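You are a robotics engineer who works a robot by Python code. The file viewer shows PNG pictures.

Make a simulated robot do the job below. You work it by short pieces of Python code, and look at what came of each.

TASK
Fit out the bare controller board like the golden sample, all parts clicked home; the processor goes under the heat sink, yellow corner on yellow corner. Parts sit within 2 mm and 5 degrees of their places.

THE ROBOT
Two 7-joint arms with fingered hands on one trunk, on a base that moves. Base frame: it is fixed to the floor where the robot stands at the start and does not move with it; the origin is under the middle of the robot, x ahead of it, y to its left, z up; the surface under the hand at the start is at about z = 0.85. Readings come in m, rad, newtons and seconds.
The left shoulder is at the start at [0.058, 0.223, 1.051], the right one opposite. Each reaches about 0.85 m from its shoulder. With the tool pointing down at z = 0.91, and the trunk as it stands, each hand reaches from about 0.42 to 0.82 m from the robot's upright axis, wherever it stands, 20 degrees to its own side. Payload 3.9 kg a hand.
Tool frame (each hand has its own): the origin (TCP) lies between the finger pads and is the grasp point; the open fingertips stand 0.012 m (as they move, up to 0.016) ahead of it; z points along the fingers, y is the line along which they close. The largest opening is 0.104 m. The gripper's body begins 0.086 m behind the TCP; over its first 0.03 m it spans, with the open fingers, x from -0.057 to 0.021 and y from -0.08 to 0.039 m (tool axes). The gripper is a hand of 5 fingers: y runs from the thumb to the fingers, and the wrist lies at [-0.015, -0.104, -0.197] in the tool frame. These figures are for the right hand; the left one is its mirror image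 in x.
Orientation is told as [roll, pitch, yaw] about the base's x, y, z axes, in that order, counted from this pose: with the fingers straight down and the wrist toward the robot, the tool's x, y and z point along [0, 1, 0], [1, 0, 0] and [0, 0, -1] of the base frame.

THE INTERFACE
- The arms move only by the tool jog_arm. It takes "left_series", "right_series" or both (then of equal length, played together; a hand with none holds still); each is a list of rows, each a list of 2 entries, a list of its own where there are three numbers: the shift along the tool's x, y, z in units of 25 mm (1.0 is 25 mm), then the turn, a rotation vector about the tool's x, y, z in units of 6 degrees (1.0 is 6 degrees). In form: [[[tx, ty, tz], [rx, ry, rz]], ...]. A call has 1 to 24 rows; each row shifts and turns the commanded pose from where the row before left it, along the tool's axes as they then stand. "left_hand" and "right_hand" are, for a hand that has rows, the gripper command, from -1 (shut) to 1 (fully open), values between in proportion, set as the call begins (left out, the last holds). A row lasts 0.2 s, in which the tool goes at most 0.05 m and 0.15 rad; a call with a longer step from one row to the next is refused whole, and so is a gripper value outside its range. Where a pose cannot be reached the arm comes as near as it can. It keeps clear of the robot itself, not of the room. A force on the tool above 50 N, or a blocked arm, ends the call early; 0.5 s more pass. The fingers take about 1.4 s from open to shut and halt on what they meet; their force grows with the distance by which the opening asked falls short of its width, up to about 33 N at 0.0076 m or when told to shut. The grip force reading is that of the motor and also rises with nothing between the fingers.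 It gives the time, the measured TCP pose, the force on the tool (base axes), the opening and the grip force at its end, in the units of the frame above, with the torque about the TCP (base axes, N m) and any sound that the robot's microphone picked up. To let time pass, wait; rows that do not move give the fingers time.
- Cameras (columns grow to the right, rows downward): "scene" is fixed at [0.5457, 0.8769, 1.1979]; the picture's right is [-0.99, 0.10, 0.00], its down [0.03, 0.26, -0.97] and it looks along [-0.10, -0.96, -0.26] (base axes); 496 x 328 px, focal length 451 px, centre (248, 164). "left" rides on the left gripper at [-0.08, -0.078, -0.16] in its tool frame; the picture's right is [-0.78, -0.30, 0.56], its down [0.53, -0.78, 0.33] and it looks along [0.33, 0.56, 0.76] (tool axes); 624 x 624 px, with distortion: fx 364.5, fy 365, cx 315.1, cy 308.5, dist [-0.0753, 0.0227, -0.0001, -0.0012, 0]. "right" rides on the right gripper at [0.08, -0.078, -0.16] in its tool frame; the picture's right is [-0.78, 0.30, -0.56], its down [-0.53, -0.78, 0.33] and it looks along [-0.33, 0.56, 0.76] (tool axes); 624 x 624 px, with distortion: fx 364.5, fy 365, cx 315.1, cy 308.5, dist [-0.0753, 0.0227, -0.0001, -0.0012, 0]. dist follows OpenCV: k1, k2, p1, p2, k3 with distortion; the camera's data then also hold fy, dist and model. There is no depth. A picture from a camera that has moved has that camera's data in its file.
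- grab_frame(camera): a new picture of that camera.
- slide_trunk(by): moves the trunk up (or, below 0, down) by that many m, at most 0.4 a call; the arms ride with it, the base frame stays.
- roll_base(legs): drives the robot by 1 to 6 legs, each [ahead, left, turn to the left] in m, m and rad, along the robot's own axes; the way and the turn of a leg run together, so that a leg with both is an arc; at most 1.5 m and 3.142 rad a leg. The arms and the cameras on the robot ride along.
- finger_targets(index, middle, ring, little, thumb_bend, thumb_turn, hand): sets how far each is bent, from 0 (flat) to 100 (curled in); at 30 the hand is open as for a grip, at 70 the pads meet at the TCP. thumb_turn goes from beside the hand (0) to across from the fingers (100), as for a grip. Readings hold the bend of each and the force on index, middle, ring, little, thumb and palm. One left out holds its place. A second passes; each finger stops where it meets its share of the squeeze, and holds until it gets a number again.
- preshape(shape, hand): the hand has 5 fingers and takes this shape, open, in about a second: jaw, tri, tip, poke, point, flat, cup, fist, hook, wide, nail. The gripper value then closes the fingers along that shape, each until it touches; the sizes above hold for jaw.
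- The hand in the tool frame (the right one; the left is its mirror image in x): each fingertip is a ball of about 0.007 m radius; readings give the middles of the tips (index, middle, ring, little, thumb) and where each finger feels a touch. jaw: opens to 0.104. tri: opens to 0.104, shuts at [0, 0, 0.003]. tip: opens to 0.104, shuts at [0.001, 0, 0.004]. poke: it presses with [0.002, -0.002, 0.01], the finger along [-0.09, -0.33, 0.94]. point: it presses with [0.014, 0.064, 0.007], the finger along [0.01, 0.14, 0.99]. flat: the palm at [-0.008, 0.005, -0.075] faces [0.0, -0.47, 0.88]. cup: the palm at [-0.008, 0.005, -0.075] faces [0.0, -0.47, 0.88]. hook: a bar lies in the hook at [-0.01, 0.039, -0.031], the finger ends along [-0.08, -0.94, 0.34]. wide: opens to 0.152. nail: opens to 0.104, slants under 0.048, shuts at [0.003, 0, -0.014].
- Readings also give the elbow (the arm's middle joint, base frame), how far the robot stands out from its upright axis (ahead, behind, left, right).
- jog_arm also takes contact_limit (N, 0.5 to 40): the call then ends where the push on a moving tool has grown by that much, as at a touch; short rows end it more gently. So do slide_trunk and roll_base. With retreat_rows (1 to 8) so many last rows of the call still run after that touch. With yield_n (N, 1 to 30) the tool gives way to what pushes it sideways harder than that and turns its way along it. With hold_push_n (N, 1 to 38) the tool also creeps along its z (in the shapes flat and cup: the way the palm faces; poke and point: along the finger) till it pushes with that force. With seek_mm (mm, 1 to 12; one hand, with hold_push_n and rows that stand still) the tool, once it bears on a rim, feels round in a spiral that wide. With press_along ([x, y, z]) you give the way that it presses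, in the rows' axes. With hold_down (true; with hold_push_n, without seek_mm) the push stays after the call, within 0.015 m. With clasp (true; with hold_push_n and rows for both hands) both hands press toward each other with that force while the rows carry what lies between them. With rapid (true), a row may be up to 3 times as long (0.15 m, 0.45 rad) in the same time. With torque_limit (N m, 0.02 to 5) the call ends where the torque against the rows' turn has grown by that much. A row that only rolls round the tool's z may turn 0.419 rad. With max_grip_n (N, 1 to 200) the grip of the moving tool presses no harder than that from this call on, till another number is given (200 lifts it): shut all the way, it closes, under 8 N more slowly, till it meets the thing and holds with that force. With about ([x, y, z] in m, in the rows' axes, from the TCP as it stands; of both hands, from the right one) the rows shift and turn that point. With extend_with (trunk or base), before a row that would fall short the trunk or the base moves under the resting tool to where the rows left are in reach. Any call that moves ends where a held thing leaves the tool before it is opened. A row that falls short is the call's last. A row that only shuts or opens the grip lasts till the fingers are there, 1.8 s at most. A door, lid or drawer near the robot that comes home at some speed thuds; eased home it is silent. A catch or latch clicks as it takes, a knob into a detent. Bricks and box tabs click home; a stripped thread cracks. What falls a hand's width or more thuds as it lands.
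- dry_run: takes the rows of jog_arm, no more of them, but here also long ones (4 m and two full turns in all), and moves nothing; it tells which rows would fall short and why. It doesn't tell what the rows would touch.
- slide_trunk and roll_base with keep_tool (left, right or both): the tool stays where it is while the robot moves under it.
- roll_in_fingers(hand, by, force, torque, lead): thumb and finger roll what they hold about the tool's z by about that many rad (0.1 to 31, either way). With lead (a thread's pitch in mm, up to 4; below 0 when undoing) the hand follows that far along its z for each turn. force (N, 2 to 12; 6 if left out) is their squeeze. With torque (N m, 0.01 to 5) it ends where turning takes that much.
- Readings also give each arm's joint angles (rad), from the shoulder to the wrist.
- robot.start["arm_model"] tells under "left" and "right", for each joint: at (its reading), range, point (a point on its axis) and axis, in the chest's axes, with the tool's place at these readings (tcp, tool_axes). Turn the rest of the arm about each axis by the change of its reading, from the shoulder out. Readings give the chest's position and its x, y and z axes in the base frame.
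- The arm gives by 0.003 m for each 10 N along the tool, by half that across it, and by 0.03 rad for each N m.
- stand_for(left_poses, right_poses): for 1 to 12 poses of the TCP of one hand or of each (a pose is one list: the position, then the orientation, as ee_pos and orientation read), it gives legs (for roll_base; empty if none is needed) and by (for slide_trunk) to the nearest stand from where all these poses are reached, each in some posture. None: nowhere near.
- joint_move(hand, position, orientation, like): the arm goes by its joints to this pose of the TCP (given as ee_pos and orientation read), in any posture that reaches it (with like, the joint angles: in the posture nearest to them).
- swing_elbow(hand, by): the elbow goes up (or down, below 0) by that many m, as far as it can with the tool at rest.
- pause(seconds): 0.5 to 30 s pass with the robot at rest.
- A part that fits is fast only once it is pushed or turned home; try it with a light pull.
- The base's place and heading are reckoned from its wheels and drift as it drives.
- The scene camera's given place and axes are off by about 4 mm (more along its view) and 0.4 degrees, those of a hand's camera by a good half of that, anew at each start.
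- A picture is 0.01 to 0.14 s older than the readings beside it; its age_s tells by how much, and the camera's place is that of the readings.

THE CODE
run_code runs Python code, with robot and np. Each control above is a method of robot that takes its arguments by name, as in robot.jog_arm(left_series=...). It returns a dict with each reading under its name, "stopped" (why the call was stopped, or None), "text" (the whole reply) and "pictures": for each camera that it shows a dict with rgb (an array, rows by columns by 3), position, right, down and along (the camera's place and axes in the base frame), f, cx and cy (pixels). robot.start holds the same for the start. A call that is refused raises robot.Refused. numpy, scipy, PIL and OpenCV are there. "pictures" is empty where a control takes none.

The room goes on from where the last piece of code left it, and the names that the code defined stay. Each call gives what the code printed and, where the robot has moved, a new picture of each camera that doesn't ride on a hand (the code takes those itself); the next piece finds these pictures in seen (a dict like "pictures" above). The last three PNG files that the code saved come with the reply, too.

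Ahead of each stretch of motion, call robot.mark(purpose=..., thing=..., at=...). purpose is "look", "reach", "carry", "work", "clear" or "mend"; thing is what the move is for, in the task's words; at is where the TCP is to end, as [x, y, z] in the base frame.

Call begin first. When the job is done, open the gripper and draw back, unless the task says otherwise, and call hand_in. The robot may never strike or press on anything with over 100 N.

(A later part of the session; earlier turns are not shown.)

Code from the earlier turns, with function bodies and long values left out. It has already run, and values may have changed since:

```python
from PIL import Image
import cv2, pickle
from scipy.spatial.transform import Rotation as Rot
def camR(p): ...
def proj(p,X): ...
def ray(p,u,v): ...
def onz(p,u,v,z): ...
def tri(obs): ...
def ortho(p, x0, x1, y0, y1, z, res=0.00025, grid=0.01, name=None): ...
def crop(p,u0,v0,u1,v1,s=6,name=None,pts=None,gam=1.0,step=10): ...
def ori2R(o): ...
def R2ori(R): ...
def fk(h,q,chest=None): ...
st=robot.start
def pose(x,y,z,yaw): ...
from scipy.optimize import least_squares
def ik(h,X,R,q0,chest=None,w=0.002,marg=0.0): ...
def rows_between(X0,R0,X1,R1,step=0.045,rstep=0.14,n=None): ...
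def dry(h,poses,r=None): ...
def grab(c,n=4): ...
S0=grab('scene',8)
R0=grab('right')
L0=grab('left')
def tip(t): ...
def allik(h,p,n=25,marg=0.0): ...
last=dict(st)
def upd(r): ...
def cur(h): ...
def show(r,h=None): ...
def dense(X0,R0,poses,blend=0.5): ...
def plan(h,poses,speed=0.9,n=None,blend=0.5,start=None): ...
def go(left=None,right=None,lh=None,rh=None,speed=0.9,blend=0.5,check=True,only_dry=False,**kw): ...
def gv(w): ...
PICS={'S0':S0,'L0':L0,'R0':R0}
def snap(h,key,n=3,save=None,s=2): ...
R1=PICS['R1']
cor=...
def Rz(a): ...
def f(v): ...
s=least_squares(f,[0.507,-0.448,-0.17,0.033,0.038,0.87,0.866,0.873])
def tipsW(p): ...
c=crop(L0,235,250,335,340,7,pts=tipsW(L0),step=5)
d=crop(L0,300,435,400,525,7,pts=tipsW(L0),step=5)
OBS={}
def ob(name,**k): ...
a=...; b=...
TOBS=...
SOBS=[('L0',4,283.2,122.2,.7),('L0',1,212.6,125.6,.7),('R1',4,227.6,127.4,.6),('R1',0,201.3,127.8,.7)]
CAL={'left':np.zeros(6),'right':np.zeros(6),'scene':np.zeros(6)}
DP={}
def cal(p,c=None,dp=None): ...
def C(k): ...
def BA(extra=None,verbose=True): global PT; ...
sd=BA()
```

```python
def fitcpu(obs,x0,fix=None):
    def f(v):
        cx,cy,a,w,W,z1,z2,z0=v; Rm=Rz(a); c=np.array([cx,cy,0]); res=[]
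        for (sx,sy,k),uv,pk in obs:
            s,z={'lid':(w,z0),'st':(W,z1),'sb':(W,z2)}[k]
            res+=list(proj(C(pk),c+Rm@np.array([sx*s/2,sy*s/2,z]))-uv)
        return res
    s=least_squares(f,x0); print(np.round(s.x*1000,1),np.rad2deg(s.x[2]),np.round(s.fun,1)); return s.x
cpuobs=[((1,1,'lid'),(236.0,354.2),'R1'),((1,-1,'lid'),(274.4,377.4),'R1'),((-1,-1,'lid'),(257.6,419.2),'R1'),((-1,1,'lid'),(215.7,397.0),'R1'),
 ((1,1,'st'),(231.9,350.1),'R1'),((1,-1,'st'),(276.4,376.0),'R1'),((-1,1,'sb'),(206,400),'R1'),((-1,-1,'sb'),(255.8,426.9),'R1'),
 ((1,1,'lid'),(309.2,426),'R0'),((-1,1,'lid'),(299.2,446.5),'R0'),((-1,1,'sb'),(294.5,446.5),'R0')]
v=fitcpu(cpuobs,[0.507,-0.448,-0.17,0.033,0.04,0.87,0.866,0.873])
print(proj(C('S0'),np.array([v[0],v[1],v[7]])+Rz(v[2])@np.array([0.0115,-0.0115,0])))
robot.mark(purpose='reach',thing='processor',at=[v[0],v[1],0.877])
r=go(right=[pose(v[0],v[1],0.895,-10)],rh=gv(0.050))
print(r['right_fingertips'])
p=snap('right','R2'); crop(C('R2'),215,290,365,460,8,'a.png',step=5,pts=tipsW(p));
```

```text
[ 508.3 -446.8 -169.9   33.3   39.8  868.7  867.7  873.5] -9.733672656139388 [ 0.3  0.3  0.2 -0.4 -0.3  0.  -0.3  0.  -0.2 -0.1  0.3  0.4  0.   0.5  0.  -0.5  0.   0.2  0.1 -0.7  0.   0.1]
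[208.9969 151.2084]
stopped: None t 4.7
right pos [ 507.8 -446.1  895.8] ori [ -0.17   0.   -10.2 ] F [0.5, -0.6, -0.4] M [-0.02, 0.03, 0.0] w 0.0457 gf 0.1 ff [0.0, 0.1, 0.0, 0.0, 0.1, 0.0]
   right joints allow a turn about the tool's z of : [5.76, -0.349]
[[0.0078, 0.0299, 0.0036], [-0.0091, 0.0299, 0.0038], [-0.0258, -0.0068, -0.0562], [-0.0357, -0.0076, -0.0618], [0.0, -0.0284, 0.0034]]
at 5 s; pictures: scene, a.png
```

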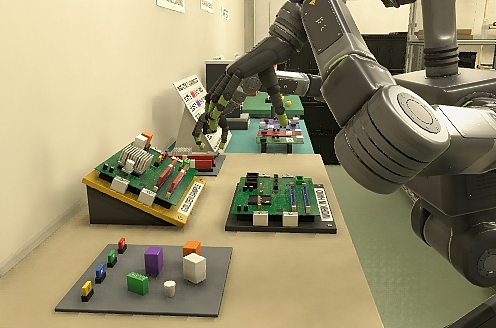

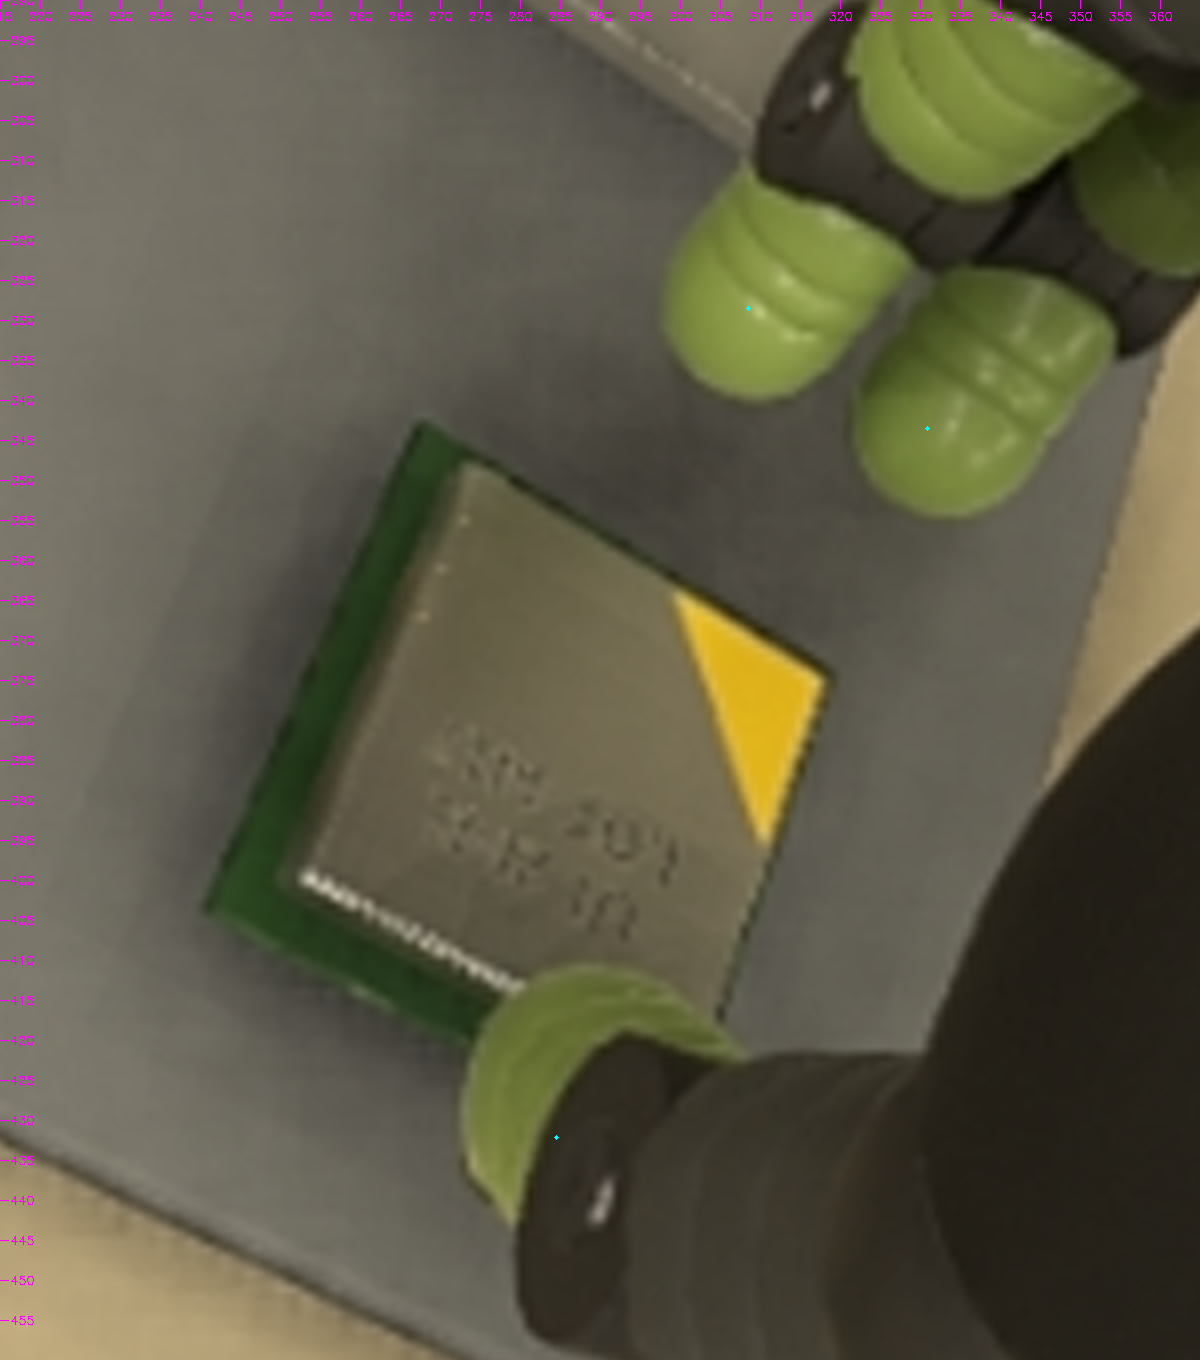

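```python
cpuobs+=[((1,1,'lid'),(273.1,347.5),'R2'),((1,-1,'lid'),(318.4,374.8),'R2'),((-1,1,'lid'),(252,399.5),'R2'),((1,1,'st'),(267.6,342.2),'R2'),((1,-1,'st'),(319.6,373.6),'R2'),((-1,1,'sb'),(240.2,403.6),'R2')]
v=fitcpu(cpuobs,v)
print(tri([(C('R1'),257.3,368.0),(C('R2'),299.0,363.5)]),tri([(C('R1'),266.6,395.3),(C('R2'),310.6,396.0)]))
crop(C('R2'),0,100,400,400,3.5,'a.png',step=20);
print(last['text'])
```

```text
[ 507.5 -445.7 -171.5   32.9   39.3  872.   870.9  876.4] -9.828931981251442 [ 0.3  0.1  0.3 -0.5 -0.3 -0.  -0.3 -0.1  0.1 -0.3  0.5  0.3  0.2  0.2  0.1 -0.6  0.4  0.4  0.5 -0.7  0.6  0.2  0.5  0.1 -0.4 -0.2 -0.5  0.4 -0.1  0.  -0.3
  0.3 -0.4  0.4]
(array([ 0.5212, -0.4482,  0.8806]), [array([-0. , -0.2]), array([0. , 0.3])]) (array([ 0.5058, -0.4607,  0.8787]), [array([ 0. , -0.4]), array([-0. ,  0.5])])
t: 4.7
left_ee_pos: [0.4604, 0.1396, 1.07]
left_orientation: [0.0, 0.002, 0.0]
left_contact_force: [-0.3, -0.3, 0.1]
left_moment: [-0.02, 0.0, -0.03]
left_gripper_width: 0.1039
left_gripper_force: 0.1
left_shape: jaw
left_bend: [30.0, 30.0, 30.0, 30.0, 30.0, 97.0]
left_finger forces: [0.0, 0.1, 0.1, 0.1, 0.0, 0.0]
left_fingertips: [[-0.0055, 0.0573, 0.003], [0.0107, 0.0593, 0.0039], [0.028, 0.0606, 0.0001], [0.0432, 0.0565, -0.0199], [0.0001, -0.0591, 0.0023]]
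left_joint angles: [1.847, 0.628, -0.92, 2.0, 1.279, -2.012, 1.162]
left_elbow: [0.3273, 0.4022, 1.0904]
right_ee_pos: [0.5078, -0.4461, 0.8958]
right_orientation: [-0.003, 0.0, -0.178]
right_contact_force: [0.5, -0.6, -0.4]
right_moment: [-0.02, 0.03, 0.0]
right_gripper_width: 0.0457
right_gripper_force: 0.1
right_shape: tri
right_bend: [52.0, 52.0, 95.0, 96.0, 54.0, 100.0]
right_finger forces: [0.0, 0.1, 0.0, 0.0, 0.1, 0.0]
right_fingertips: [[0.0078, 0.0299, 0.0036], [-0.0091, 0.0299, 0.0038], [-0.0258, -0.0068, -0.0562], [-0.0357, -0.0076, -0.0618], [0.0, -0.0284, 0.0034]]
right_joint angles: [1.763, 1.443, -1.454, 1.862, -1.908, 1.176, -2.491]
right_elbow: [0.1201, -0.5437, 1.0519]
right joints allow a turn about the tool's z of: [5.76, -0.349]
trunk travel left (down, up): [-0.175, 0.216]
robot x, y, heading: [-0.0007, -0.0009, 0.005]
stands out: [0.572, 0.424, 0.478, 0.61]
chest position: [0.0187, -0.0012, 1.0564]
chest axes: [[0.9857, 0.0002, -0.1687], [0.0, 1.0, 0.0012], [0.1687, -0.0012, 0.9857]]
at 5 s; pictures: a.png
```

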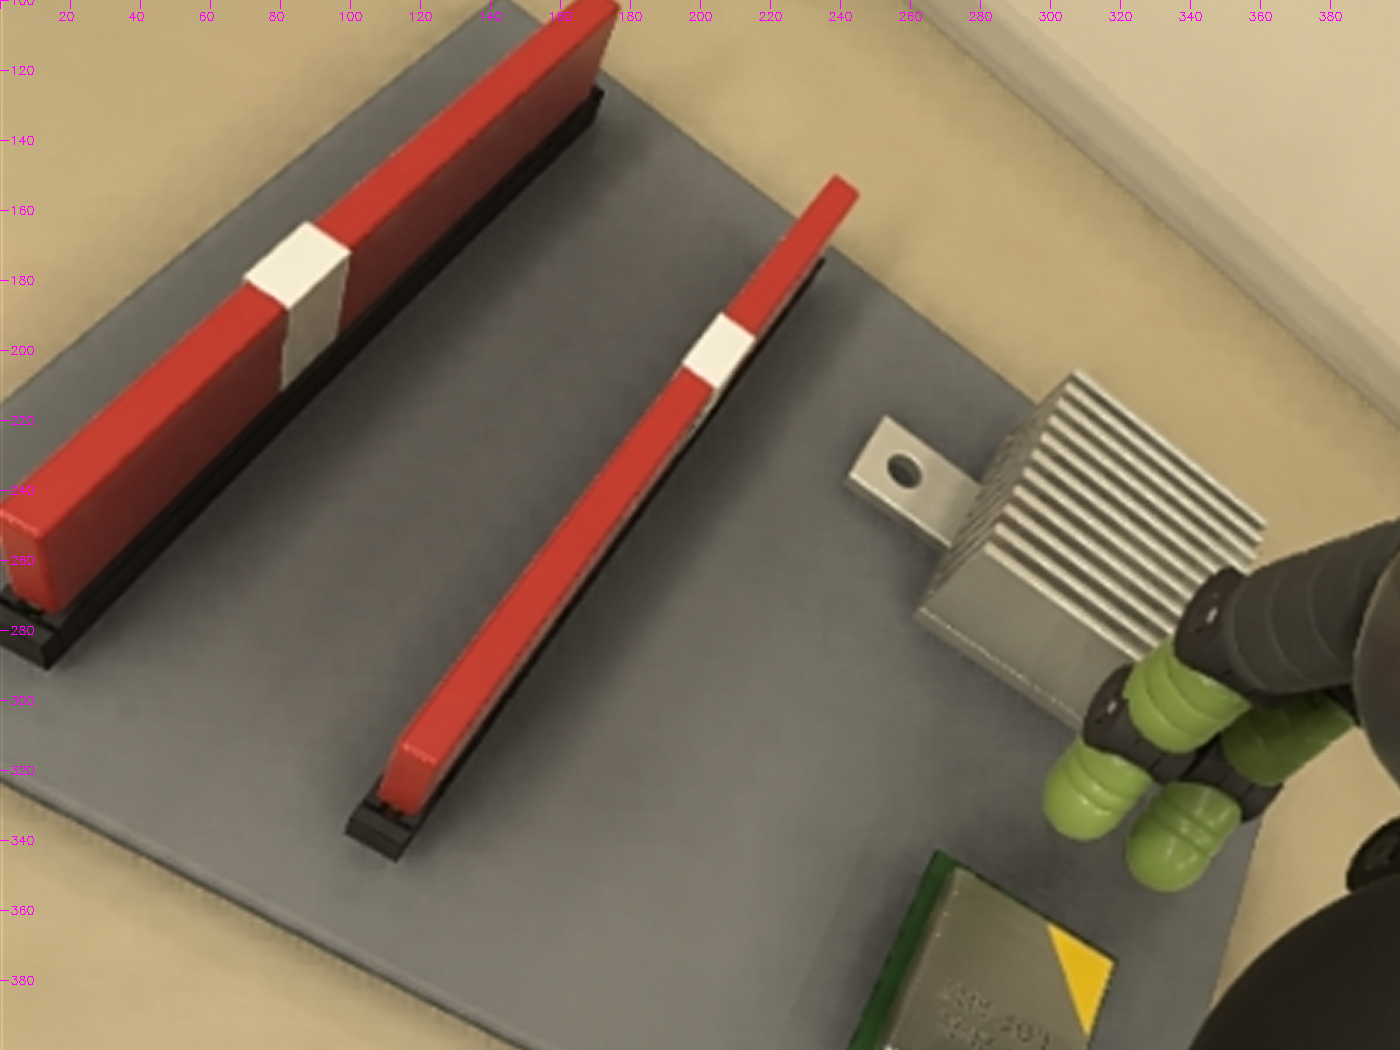

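```python
def patch(p,X,half,res):
    a=np.arange(-half,half+res/2,res); G=np.stack(np.broadcast_arrays(X[0]+a[:,None],X[1]+a[None,:],X[2]),-1)
    uv=proj(p,G).astype(np.float32)
    return cv2.remap(p['rgb'],uv[...,0],uv[...,1],cv2.INTER_CUBIC).astype(np.float32)
def match(pa,uv,z,pb,half=0.004,search=0.003,res=0.0002):
    X=onz(pa,uv[0],uv[1],z); q=proj(pb,X)
    if not(8<q[0]<616 and 8<q[1]<616): return None,0
    T=patch(pa,X,half,res); I=patch(pb,X,half+search,res)
    T=T/T.mean((0,1)); I=I/I.mean((0,1))
    M=cv2.matchTemplate(I,T,cv2.TM_CCOEFF_NORMED); i,j=np.unravel_index(M.argmax(),M.shape)
    if i in(0,M.shape[0]-1) or j in(0,M.shape[1]-1): return None,0
    di=0.5*(M[i-1,j]-M[i+1,j])/(M[i-1,j]-2*M[i,j]+M[i+1,j]); dj=0.5*(M[i,j-1]-M[i,j+1])/(M[i,j-1]-2*M[i,j]+M[i,j+1])
    c=(M.shape[0]-1)/2
    return proj(pb,X+np.array([(i+di-c)*res,(j+dj-c)*res,0])),M[i,j]
def track(names,ref,new,thr=0.85,sig=0.3,**k):
    n=0
    for nm in names:
        if ref not in OBS[nm]: continue
        z=PT[nm][2] if nm in PT else ZG[nm]
        q,s=match(C(ref),OBS[nm][ref],z,C(new),**k)
        if q is not None and s>thr: OBS[nm][new]=(q[0],q[1],sig); n+=1
    return n
ZG={}
def seed(name,pk,u,v,z): ob(name,**{pk:(u,v,0.3)}); ZG[name]=z
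for nm,u,v_,z in [('cpu_y1',257.3,368.0,.875),('cpu_y2',266.6,395.3,.875),('cpu_y3',274.4,377.4,.875),('cpu_s1',231.9,350.1,.870),('cpu_s2',206.3,399.6,.870),('rt_r2a',212.7,191.5,.887),('rt_r2b',106.5,329.6,.887),('rt_r1b',20,280.5,.887),('rt_fin3',318.4,270,.885)]: seed(nm,'R1',u,v_,z)
nm=[n for n in OBS if 'R1' in OBS[n]]
print(track(nm,'R1','R2'), track([n for n in nm if n in ZG and n.startswith('rt_r')],'R1','R0',thr=0.75))
TOBS+=[('R2',0,309.3,328.6,1),('R2',1,333.0,343.4,1)]
import inspect
src=None
_BA=BA
def BA(extra=None,verbose=True,sp=0.0006,sr=0.0015,nfev=20):
    global PT
    names=[n for n in OBS if len(OBS[n])>=2]; pk=sorted({k for n in names for k in OBS[n] if PICS[k]['cam']!='scene'}|{t[0] for t in TOBS})
    X0=np.array([tri([(C(k),o[0],o[1]) for k,o in OBS[n].items()])[0] if n not in PT else PT[n] for n in names])
    cams=['left','right','scene']; nb=18+6*len(pk)
    by={}
    for i,n in enumerate(names):
        for k,o in OBS[n].items(): by.setdefault(k,[]).append((i,)+o)
    by={k:np.array(v) for k,v in by.items()}
    def f(v):
        cs={c:v[6*i:6*i+6] for i,c in enumerate(cams)}; dps={k:v[18+6*i:24+6*i] for i,k in enumerate(pk)}; X=v[nb:].reshape(-1,3)
        Q={k:cal(PICS[k],cs[PICS[k]['cam']],dps.get(k)) for k in set(by)|set(pk)|{'S0'}}
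        res=[]
        for c in cams:
            s=1.7 if c=='scene' else 1
            res.append(cs[c]/(s*np.array([.0015,.0015,.003,.004,.004,.004])))
        for k in pk: res.append(dps[k]/np.array([sp]*3+[sr]*3))
        for k,a in by.items(): res.append(((proj(Q[k],X[a[:,0].astype(int)])-a[:,1:3])/a[:,3:4]).ravel())
        for k,i,u,w,s in TOBS: res.append((proj(cal(PICS[k],cs[PICS[k]['cam']]),tipsW(PICS[k])[i])-[u,w])/(s*1.3))
        for k,i,u,w,s in SOBS: res.append((proj(Q['S0'],tipsW(PICS[k])[i])-[u,w])/s)
        if extra: res.append(extra(dict(zip(names,X)),Q))
        return np.concatenate(res)
    v0=np.r_[np.concatenate([CAL[c] for c in cams]),np.concatenate([DP.get(k,np.zeros(6)) for k in pk]),X0.ravel()]
    s=least_squares(f,v0,x_scale=0.001,loss='soft_l1',f_scale=2,max_nfev=nfev)
    sd=np.sqrt(np.diag(np.linalg.pinv(s.jac.T@s.jac)))
    for i,c in enumerate(cams):
        CAL[c]=s.x[6*i:6*i+6].copy()
        if verbose: print(c,np.round(CAL[c]*1000,1),'+-',np.round(sd[6*i:6*i+6]*1000,1))
    for i,k in enumerate(pk): DP[k]=s.x[18+6*i:24+6*i].copy()
    PT=dict(zip(names,s.x[nb:].reshape(-1,3)))
    print('rms',np.sqrt(np.mean(s.fun**2)))
    for n in names:
        e={k:np.round(proj(C(k),PT[n])-o[:2],1) for k,o in OBS[n].items()}
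        if max(np.abs(x).max() for x in e.values())>1.1: print('  big',n,e)
    return dict(zip(names,sd[nb:].reshape(-1,3)))
sd=BA()
for n in PT:
    if n[:2] in('rt','cp'): print(n,np.round(PT[n]*1000,1),np.round(sd[n]*1000,1),list(OBS[n]))
print({k:np.round(d*1000,1) for k,d in DP.items()})
v=fitcpu(cpuobs,v)
```

```text
18 1
left [-0.7  1.2 -3.7 -0.5  0.9  1.6] +- [0.8 0.8 1.  3.  3.  2.2]
right [-0.7 -1.8  0.8 -1.   0.8  3.5] +- [0.6 0.6 1.  2.4 2.4 2.1]
scene [ 3.7  0.1  2.3  4.2 -4.9 -2.5] +- [1.8 1.7 3.1 1.8 1.8 3.7]
rms 0.46880272113966276
rt_tray [ 669.  -303.9  854.1] [1.4 0.8 1.6] ['R0', 'R1', 'R2']
rt_hole [ 607.6 -408.2  859.4] [1.6 0.9 2.2] ['R0', 'R1', 'R2']
rt_tab1 [ 618.1 -401.2  859. ] [1.6 0.9 2.1] ['R0', 'R1', 'R2']
rt_tab2 [ 601.  -398.2  858.3] [1.5 0.9 2.1] ['R0', 'R1', 'R2']
rt_lab1 [ 566.7 -310.8  887.5] [0.8 0.7 1.2] ['R0', 'R1', 'S0', 'R2']
rt_lab2 [ 588.5 -365.4  886.2] [1.  0.7 1.3] ['R0', 'R1', 'S0', 'R2']
rt_lid1 [ 528.  -433.5  872.2] [1.3 1.4 2.9] ['R0', 'R1', 'R2']
rt_lid2 [ 494.6 -427.7  873.2] [1.  1.3 3. ] ['R0', 'R1', 'R2']
rt_fin1 [ 630.1 -427.5  885.6] [1.6 1.  1.8] ['R0', 'R1', 'R2']
rt_fin2 [ 580.4 -418.9  884. ] [1.5 1.  2.1] ['R0', 'R1', 'R2']
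cpu_y1 [ 524.1 -451.4  872.5] [1.3 1.5 2.9] ['R1', 'R2']
cpu_y2 [ 507.  -463.1  873.5] [1.1 1.6 2.8] ['R1', 'R2']
cpu_y3 [ 521.5 -465.9  873.5] [1.2 1.6 2.8] ['R1', 'R2']
cpu_s1 [ 531.6 -430.9  867.8] [1.4 1.3 3.1] ['R1', 'R2']
cpu_s2 [ 492.2 -423.4  868.8] [1.  1.3 3.4] ['R1', 'R2']
rt_r2a [ 639.1 -374.1  885.8] [1.3 0.7 1.5] ['R1', 'R2', 'R0']
rt_r2b [ 509.1 -351.   883.4] [2.  0.7 5.6] ['R1', 'R2']
rt_fin3 [ 620.8 -478.2  885.4] [2.2 1.7 2.5] ['R1', 'R2']
{'L0': array([-0.1,  0.1,  0.3, -0. , -0.5,  0.2]), 'R0': array([ 0.1, -0.3, -0.1, -0.3,  0. , -0.8]), 'R1': array([-0.3, -0. ,  0.6,  0.5, -0.3, -0.6]), 'R2': array([-0.1,  0.2, -0.5, -0.6,  1.1,  1.6])}
[ 508.5 -446.9 -169.8   33.5   40.   868.1  867.2  872.7] -9.729929673748664 [ 0.2  0.3  0.1 -0.4 -0.4  0.1 -0.4  0.1 -0.2 -0.1  0.3  0.4  0.1  0.4  0.1 -0.5 -0.2  0.1 -0.2 -0.7 -0.1  0.2  0.8 -0.1 -0.3 -0.4 -0.1  0.1  0.1 -0.2 -0.1
  0.1 -0.   0.2]
at 5 s; pictures: none, as the robot has not moved
```

```python
for k in ['R0','R1','R2','L0']:
    p=PICS[k];X,R=p['tcp']; print(k,R.T@(p['position']-X),R.T@p['along'],R.T@p['right'])
def truepose(k):
    p=PICS[k];X,R=p['tcp'];d=DP.get(k,np.zeros(6)); Q=Rot.from_rotvec(d[3:]).as_matrix()
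    return p['position']+d[:3]+Q@(X-p['position']),Q@R
def setcur(h,k):
    X,R=truepose(k); last[h+'_ee_pos']=list(X); last[h+'_orientation']=list(R2ori(R))
setcur('right','R2')
r=go(right=[pose(0.5085,-0.4469,0.8763,-9.7)],speed=0.2)
Z=[[0,0,0],[0,0,0]]
r=upd(robot.jog_arm(right_series=[Z],right_hand=-1,max_grip_n=7)); show(r,'right'); print(r['right_fingertips'])
p=snap('right','R3'); crop(C('R3'),235,290,385,460,8,'a.png',step=5,pts=tipsW(p));
```

```text
R0 [ 0.0788 -0.0783 -0.1604] [-0.3324  0.5577  0.7605] [-0.777   0.2951 -0.556 ]
R1 [ 0.0799 -0.0772 -0.1591] [-0.335   0.5542  0.7619] [-0.7761  0.2962 -0.5567]
R2 [ 0.0791 -0.0774 -0.1608] [-0.3338  0.5555  0.7616] [-0.7768  0.2955 -0.556 ]
L0 [-0.0792 -0.077  -0.1596] [0.3343 0.5554 0.7614] [-0.776  -0.2962  0.5567]
stopped: None t 5.6
right pos [ 508.3 -446.5  875.2] ori [-0.11  0.23 -9.68] F [0.3, -0.1, 1.2] M [0.01, 0.0, 0.03] w 0.0493 gf 0.1 ff [0.0, 0.1, 0.1, 0.0, 0.0, 0.1]
   right joints allow a turn about the tool's z of : [5.76, -0.349]
stopped: None t 7.2
right pos [ 507.6 -447.9  877. ] ori [-0.11  0.11 -9.68] F [-0.2, 0.3, 2.5] M [-0.04, -0.04, 0.02] w 0.0339 gf 4.7 ff [1.3, 2.5, 0.0, 0.0, 3.6, 0.0]
   left_mean force : [-0.18, 0.11, -0.01]
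   right_mean force : [0.08, -0.06, 0.6]
   right_touch : [[0.0086, 0.0184, 0.0056], [-0.0075, 0.019, 0.0078], None, None, [0.0004, -0.0189, 0.0045]]
   right joints allow a turn about the tool's z of : [5.76, -0.349]
[[0.0087, 0.0221, 0.0032], [-0.0084, 0.023, 0.004], [-0.025, -0.0077, -0.0589], [-0.0353, -0.0083, -0.066], [-0.0001, -0.0242, 0.0027]]
at 7 s; pictures: scene, a.png
```

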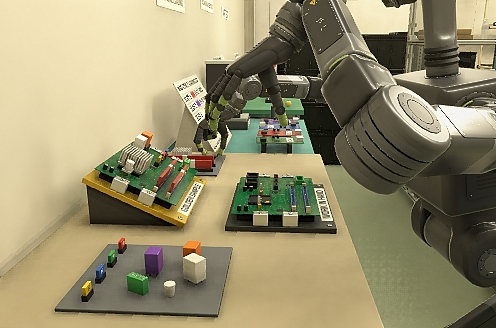

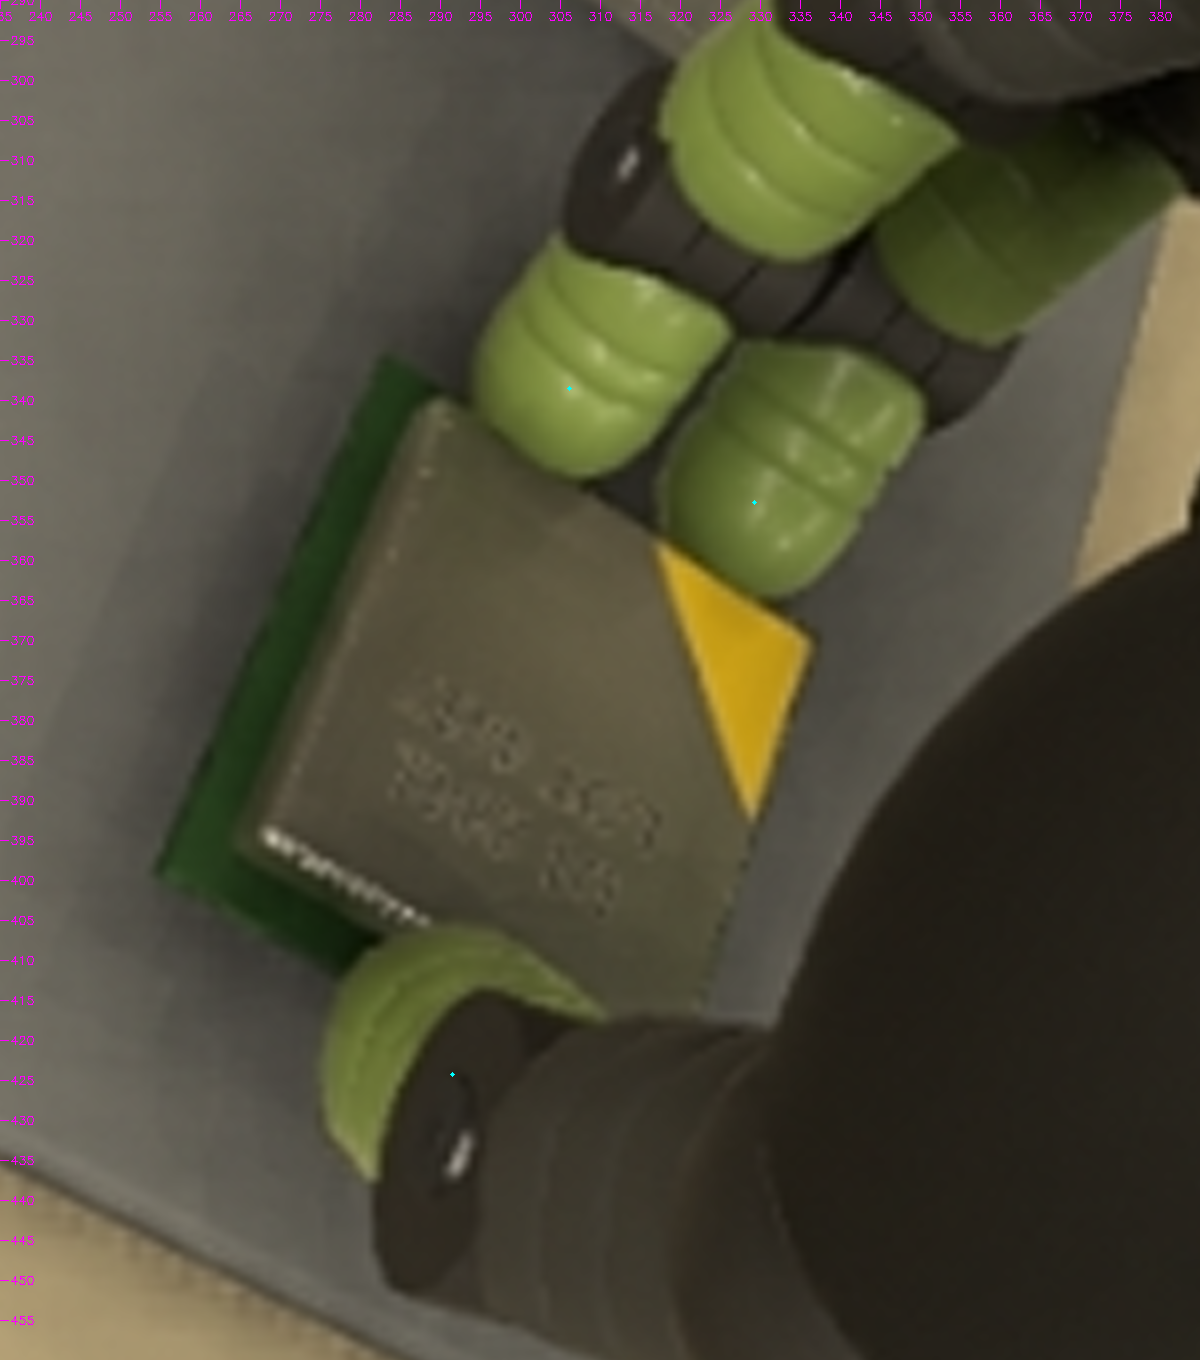

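```python
def campose(h):
    p=robot.grab_frame(camera=h)['pictures'][h]; return p['position'],p['along'],p['right']
print(campose('left'),last['left_ee_pos'])
robot.mark(purpose='reach',thing='yellow fuse',at=[0.69,0.28,0.95])
r=upd(robot.preshape(shape='tip',hand='left')); print(r['left_fingertips'],r['left_bend'])
print(campose('left'),last['left_ee_pos'])
print(campose('right'),last['right_ee_pos'],PICS['R3']['position'])
robot.mark(purpose='carry',thing='processor',at=[0.428,0.008,0.895])
r=go(right=[pose(0.5085,-0.4469,0.93,-9.7),pose(0.49,-0.38,0.965,-30),pose(0.43,-0.14,0.965,-100)],left=[pose(0.56,0.22,1.03,-5),pose(0.69,0.28,0.95,-10)],lh=gv(0.03))
snap('right','R4',save='a.png'); snap('left','L1',save='b.png');
```

```text
(array([0.3848, 0.0613, 1.2282]), array([ 0.5561,  0.3354, -0.7603]), array([-0.2957, -0.7752, -0.5583])) [0.4603, 0.1398, 1.0699]
[[0.0001, 0.0579, 0.0021], [0.0086, -0.0043, -0.0433], [0.0253, -0.0069, -0.0515], [0.0362, -0.0094, -0.0565], [0.0001, -0.0591, 0.0023]] [31.0, 90.0, 93.0, 93.0, 33.0, 97.0]
(array([0.3848, 0.0612, 1.2282]), array([ 0.556 ,  0.3357, -0.7603]), array([-0.2955, -0.7752, -0.5584])) [0.4603, 0.1398, 1.0699]
(array([ 0.4451, -0.3557,  1.0364]), array([ 0.4903, -0.4254, -0.7607]), array([ 0.1596, -0.8142,  0.5583])) [0.5077, -0.4479, 0.8772] [ 0.445  -0.3557  1.0362]
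stopped: stopped in row 7 (right hand): the held thing left the tool; the commanded pose is now the measured one t 10.2
left pos [ 538.7  202.2 1040.5] ori [ 0.11 -0.11 -4.07] F [-0.1, -0.4, 1.1] M [-0.01, 0.02, 0.02] w 0.0237 gf 28.8 ff [0.0, 0.0, 0.0, 0.0, 0.0, 0.1]
right pos [ 484.2 -355.3  966.9] ori [  0.29   0.11 -37.64] F [0.4, -0.4, 0.3] M [-0.01, 0.0, 0.0] w 0.0152 gf 0.0 ff [0.1, 0.1, 0.0, 0.0, 0.0, 0.1]
   left joints allow a turn about the tool's z of : [2.094, -2.269]
   right joints allow a turn about the tool's z of : [5.061, -1.047]
   stopped in row 7 (right hand) : the held thing left the tool; the commanded pose is now the measured one
at 11 s; pictures: scene, a.png, b.png
```

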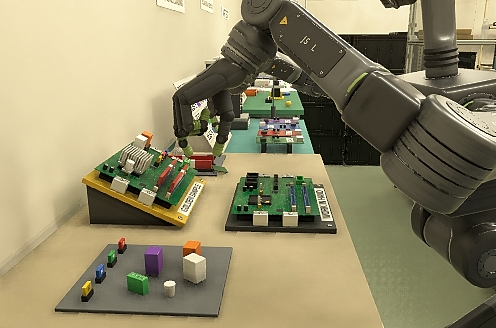

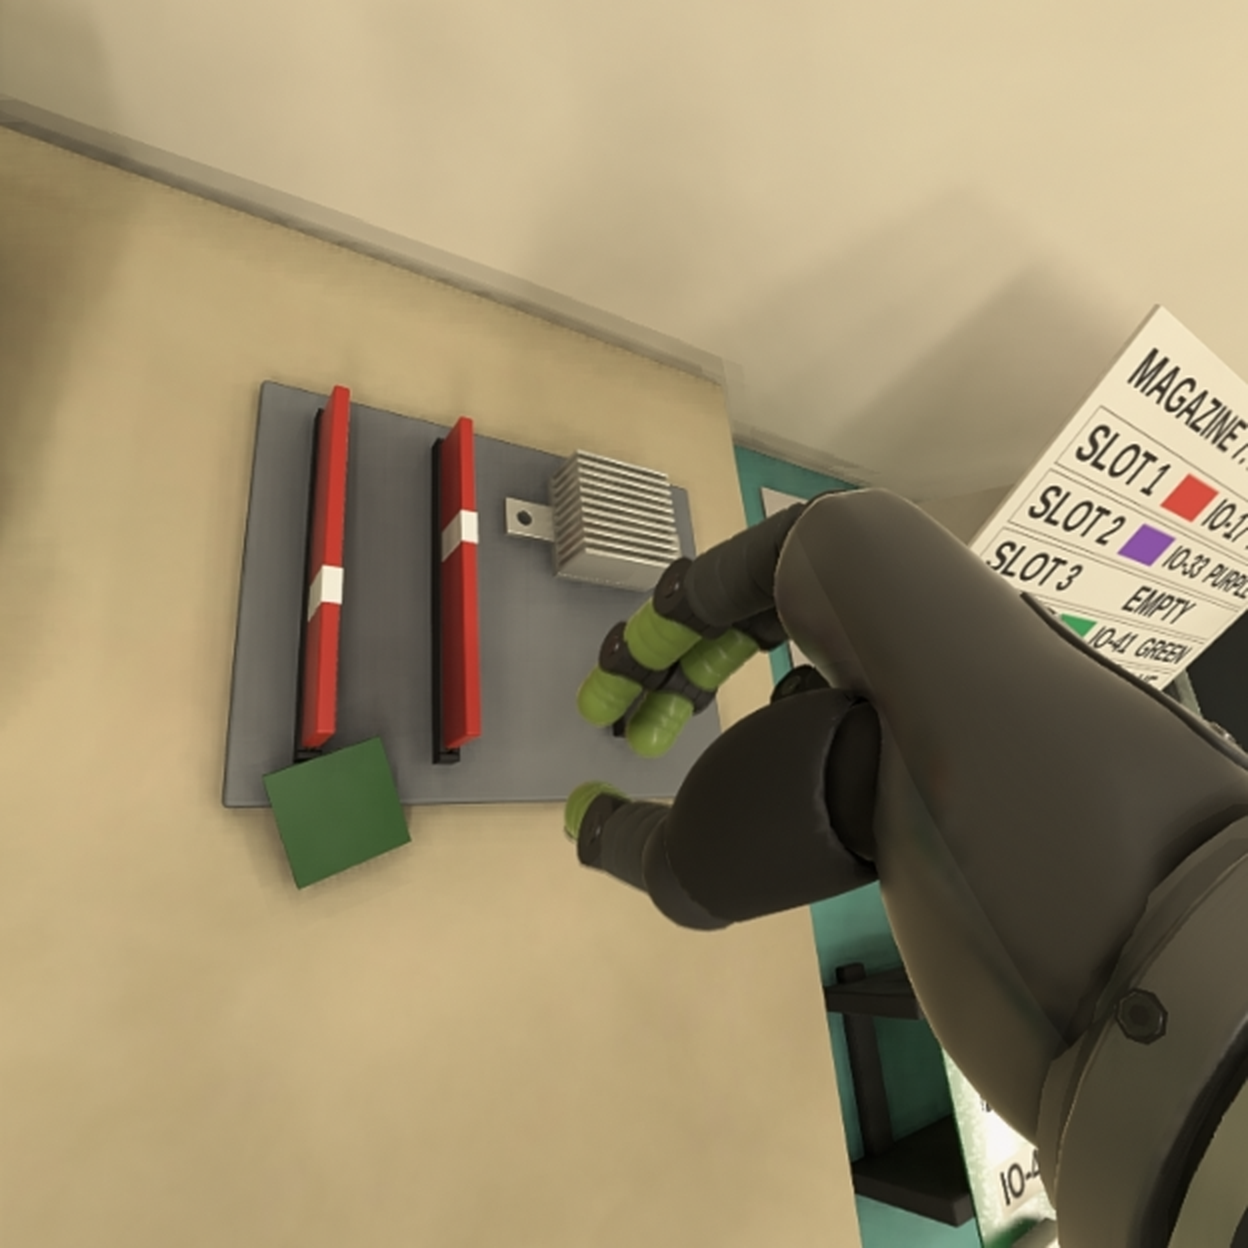

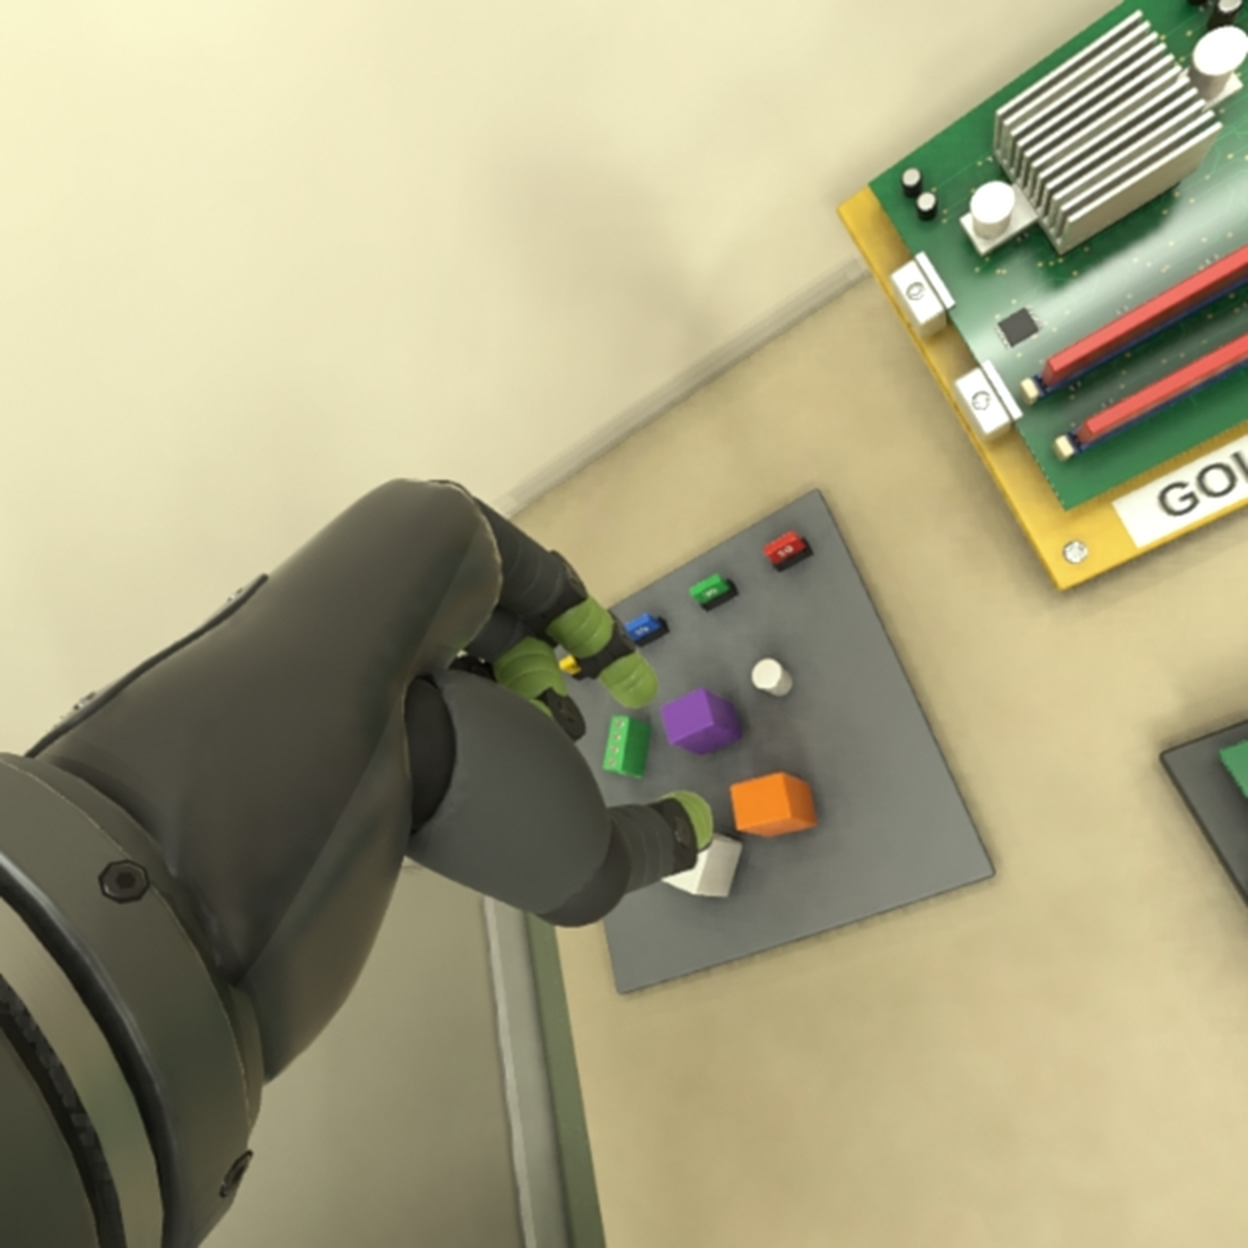

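```python
R4=PICS['R4']
crop(R4,100,350,230,460,10,'a.png',step=5)
S2=snap('scene','S2',6); crop(S2,170,140,245,190,18,'b.png',step=5)
print(campose('right'),campose('left'))
print(last['text'])
```

```text
(array([ 0.4712, -0.2435,  1.1261]), array([ 0.2365, -0.6015, -0.7631]), array([-0.2399, -0.7972,  0.554 ])) (array([0.458 , 0.1294, 1.199 ]), array([ 0.5793,  0.2934, -0.7605]), array([-0.3491, -0.7539, -0.5567]))
t: 10.2
left_ee_pos: [0.5387, 0.2022, 1.0405]
left_orientation: [0.002, -0.002, -0.071]
left_contact_force: [-0.1, -0.4, 1.1]
left_moment: [-0.01, 0.02, 0.02]
left_gripper_width: 0.0237
left_gripper_force: 28.8
left_shape: tip
left_bend: [73.0, 94.0, 96.0, 97.0, 63.0, 100.0]
left_finger forces: [0.0, 0.0, 0.0, 0.0, 0.0, 0.1]
left_fingertips: [[-0.0016, 0.0042, -0.0009], [0.0089, -0.0042, -0.0493], [0.0249, -0.0067, -0.0569], [0.0358, -0.0074, -0.0628], [-0.0015, -0.0077, -0.0011]]
left_joint angles: [1.864, 0.817, -1.112, 1.813, 1.269, -1.674, 0.841]
left_elbow: [0.2925, 0.4494, 1.0881]
right_ee_pos: [0.4842, -0.3553, 0.9669]
right_orientation: [0.005, 0.002, -0.657]
right_contact_force: [0.4, -0.4, 0.3]
right_moment: [-0.01, 0.0, 0.0]
right_gripper_width: 0.0152
right_gripper_force: 0.0
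right_shape: tri
right_bend: [64.0, 64.0, 95.0, 97.0, 64.0, 100.0]
right_finger forces: [0.1, 0.1, 0.0, 0.0, 0.0, 0.1]
right_fingertips: [[0.009, 0.0152, 0.004], [-0.0086, 0.0137, 0.0038], [-0.0253, -0.0073, -0.0545], [-0.036, -0.0086, -0.0616], [-0.0004, -0.0146, 0.0028]]
right_joint angles: [1.984, 1.183, -1.459, 2.054, -1.988, 1.766, -1.728]
right_elbow: [0.1963, -0.5175, 1.0846]
left joints allow a turn about the tool's z of: [2.094, -2.269]
right joints allow a turn about the tool's z of: [5.061, -1.047]
trunk travel left (down, up): [-0.174, 0.217]
robot x, y, heading: [-0.0007, -0.001, 0.005]
stands out: [0.582, 0.425, 0.524, 0.59]
chest position: [0.0191, -0.0022, 1.0553]
chest axes: [[0.9855, 0.0005, -0.1696], [-0.0001, 1.0, 0.0023], [0.1696, -0.0022, 0.9855]]
stopped in row 7 (right hand): the held thing left the tool; the commanded pose is now the measured one
at 11 s; pictures: a.png, b.png
```

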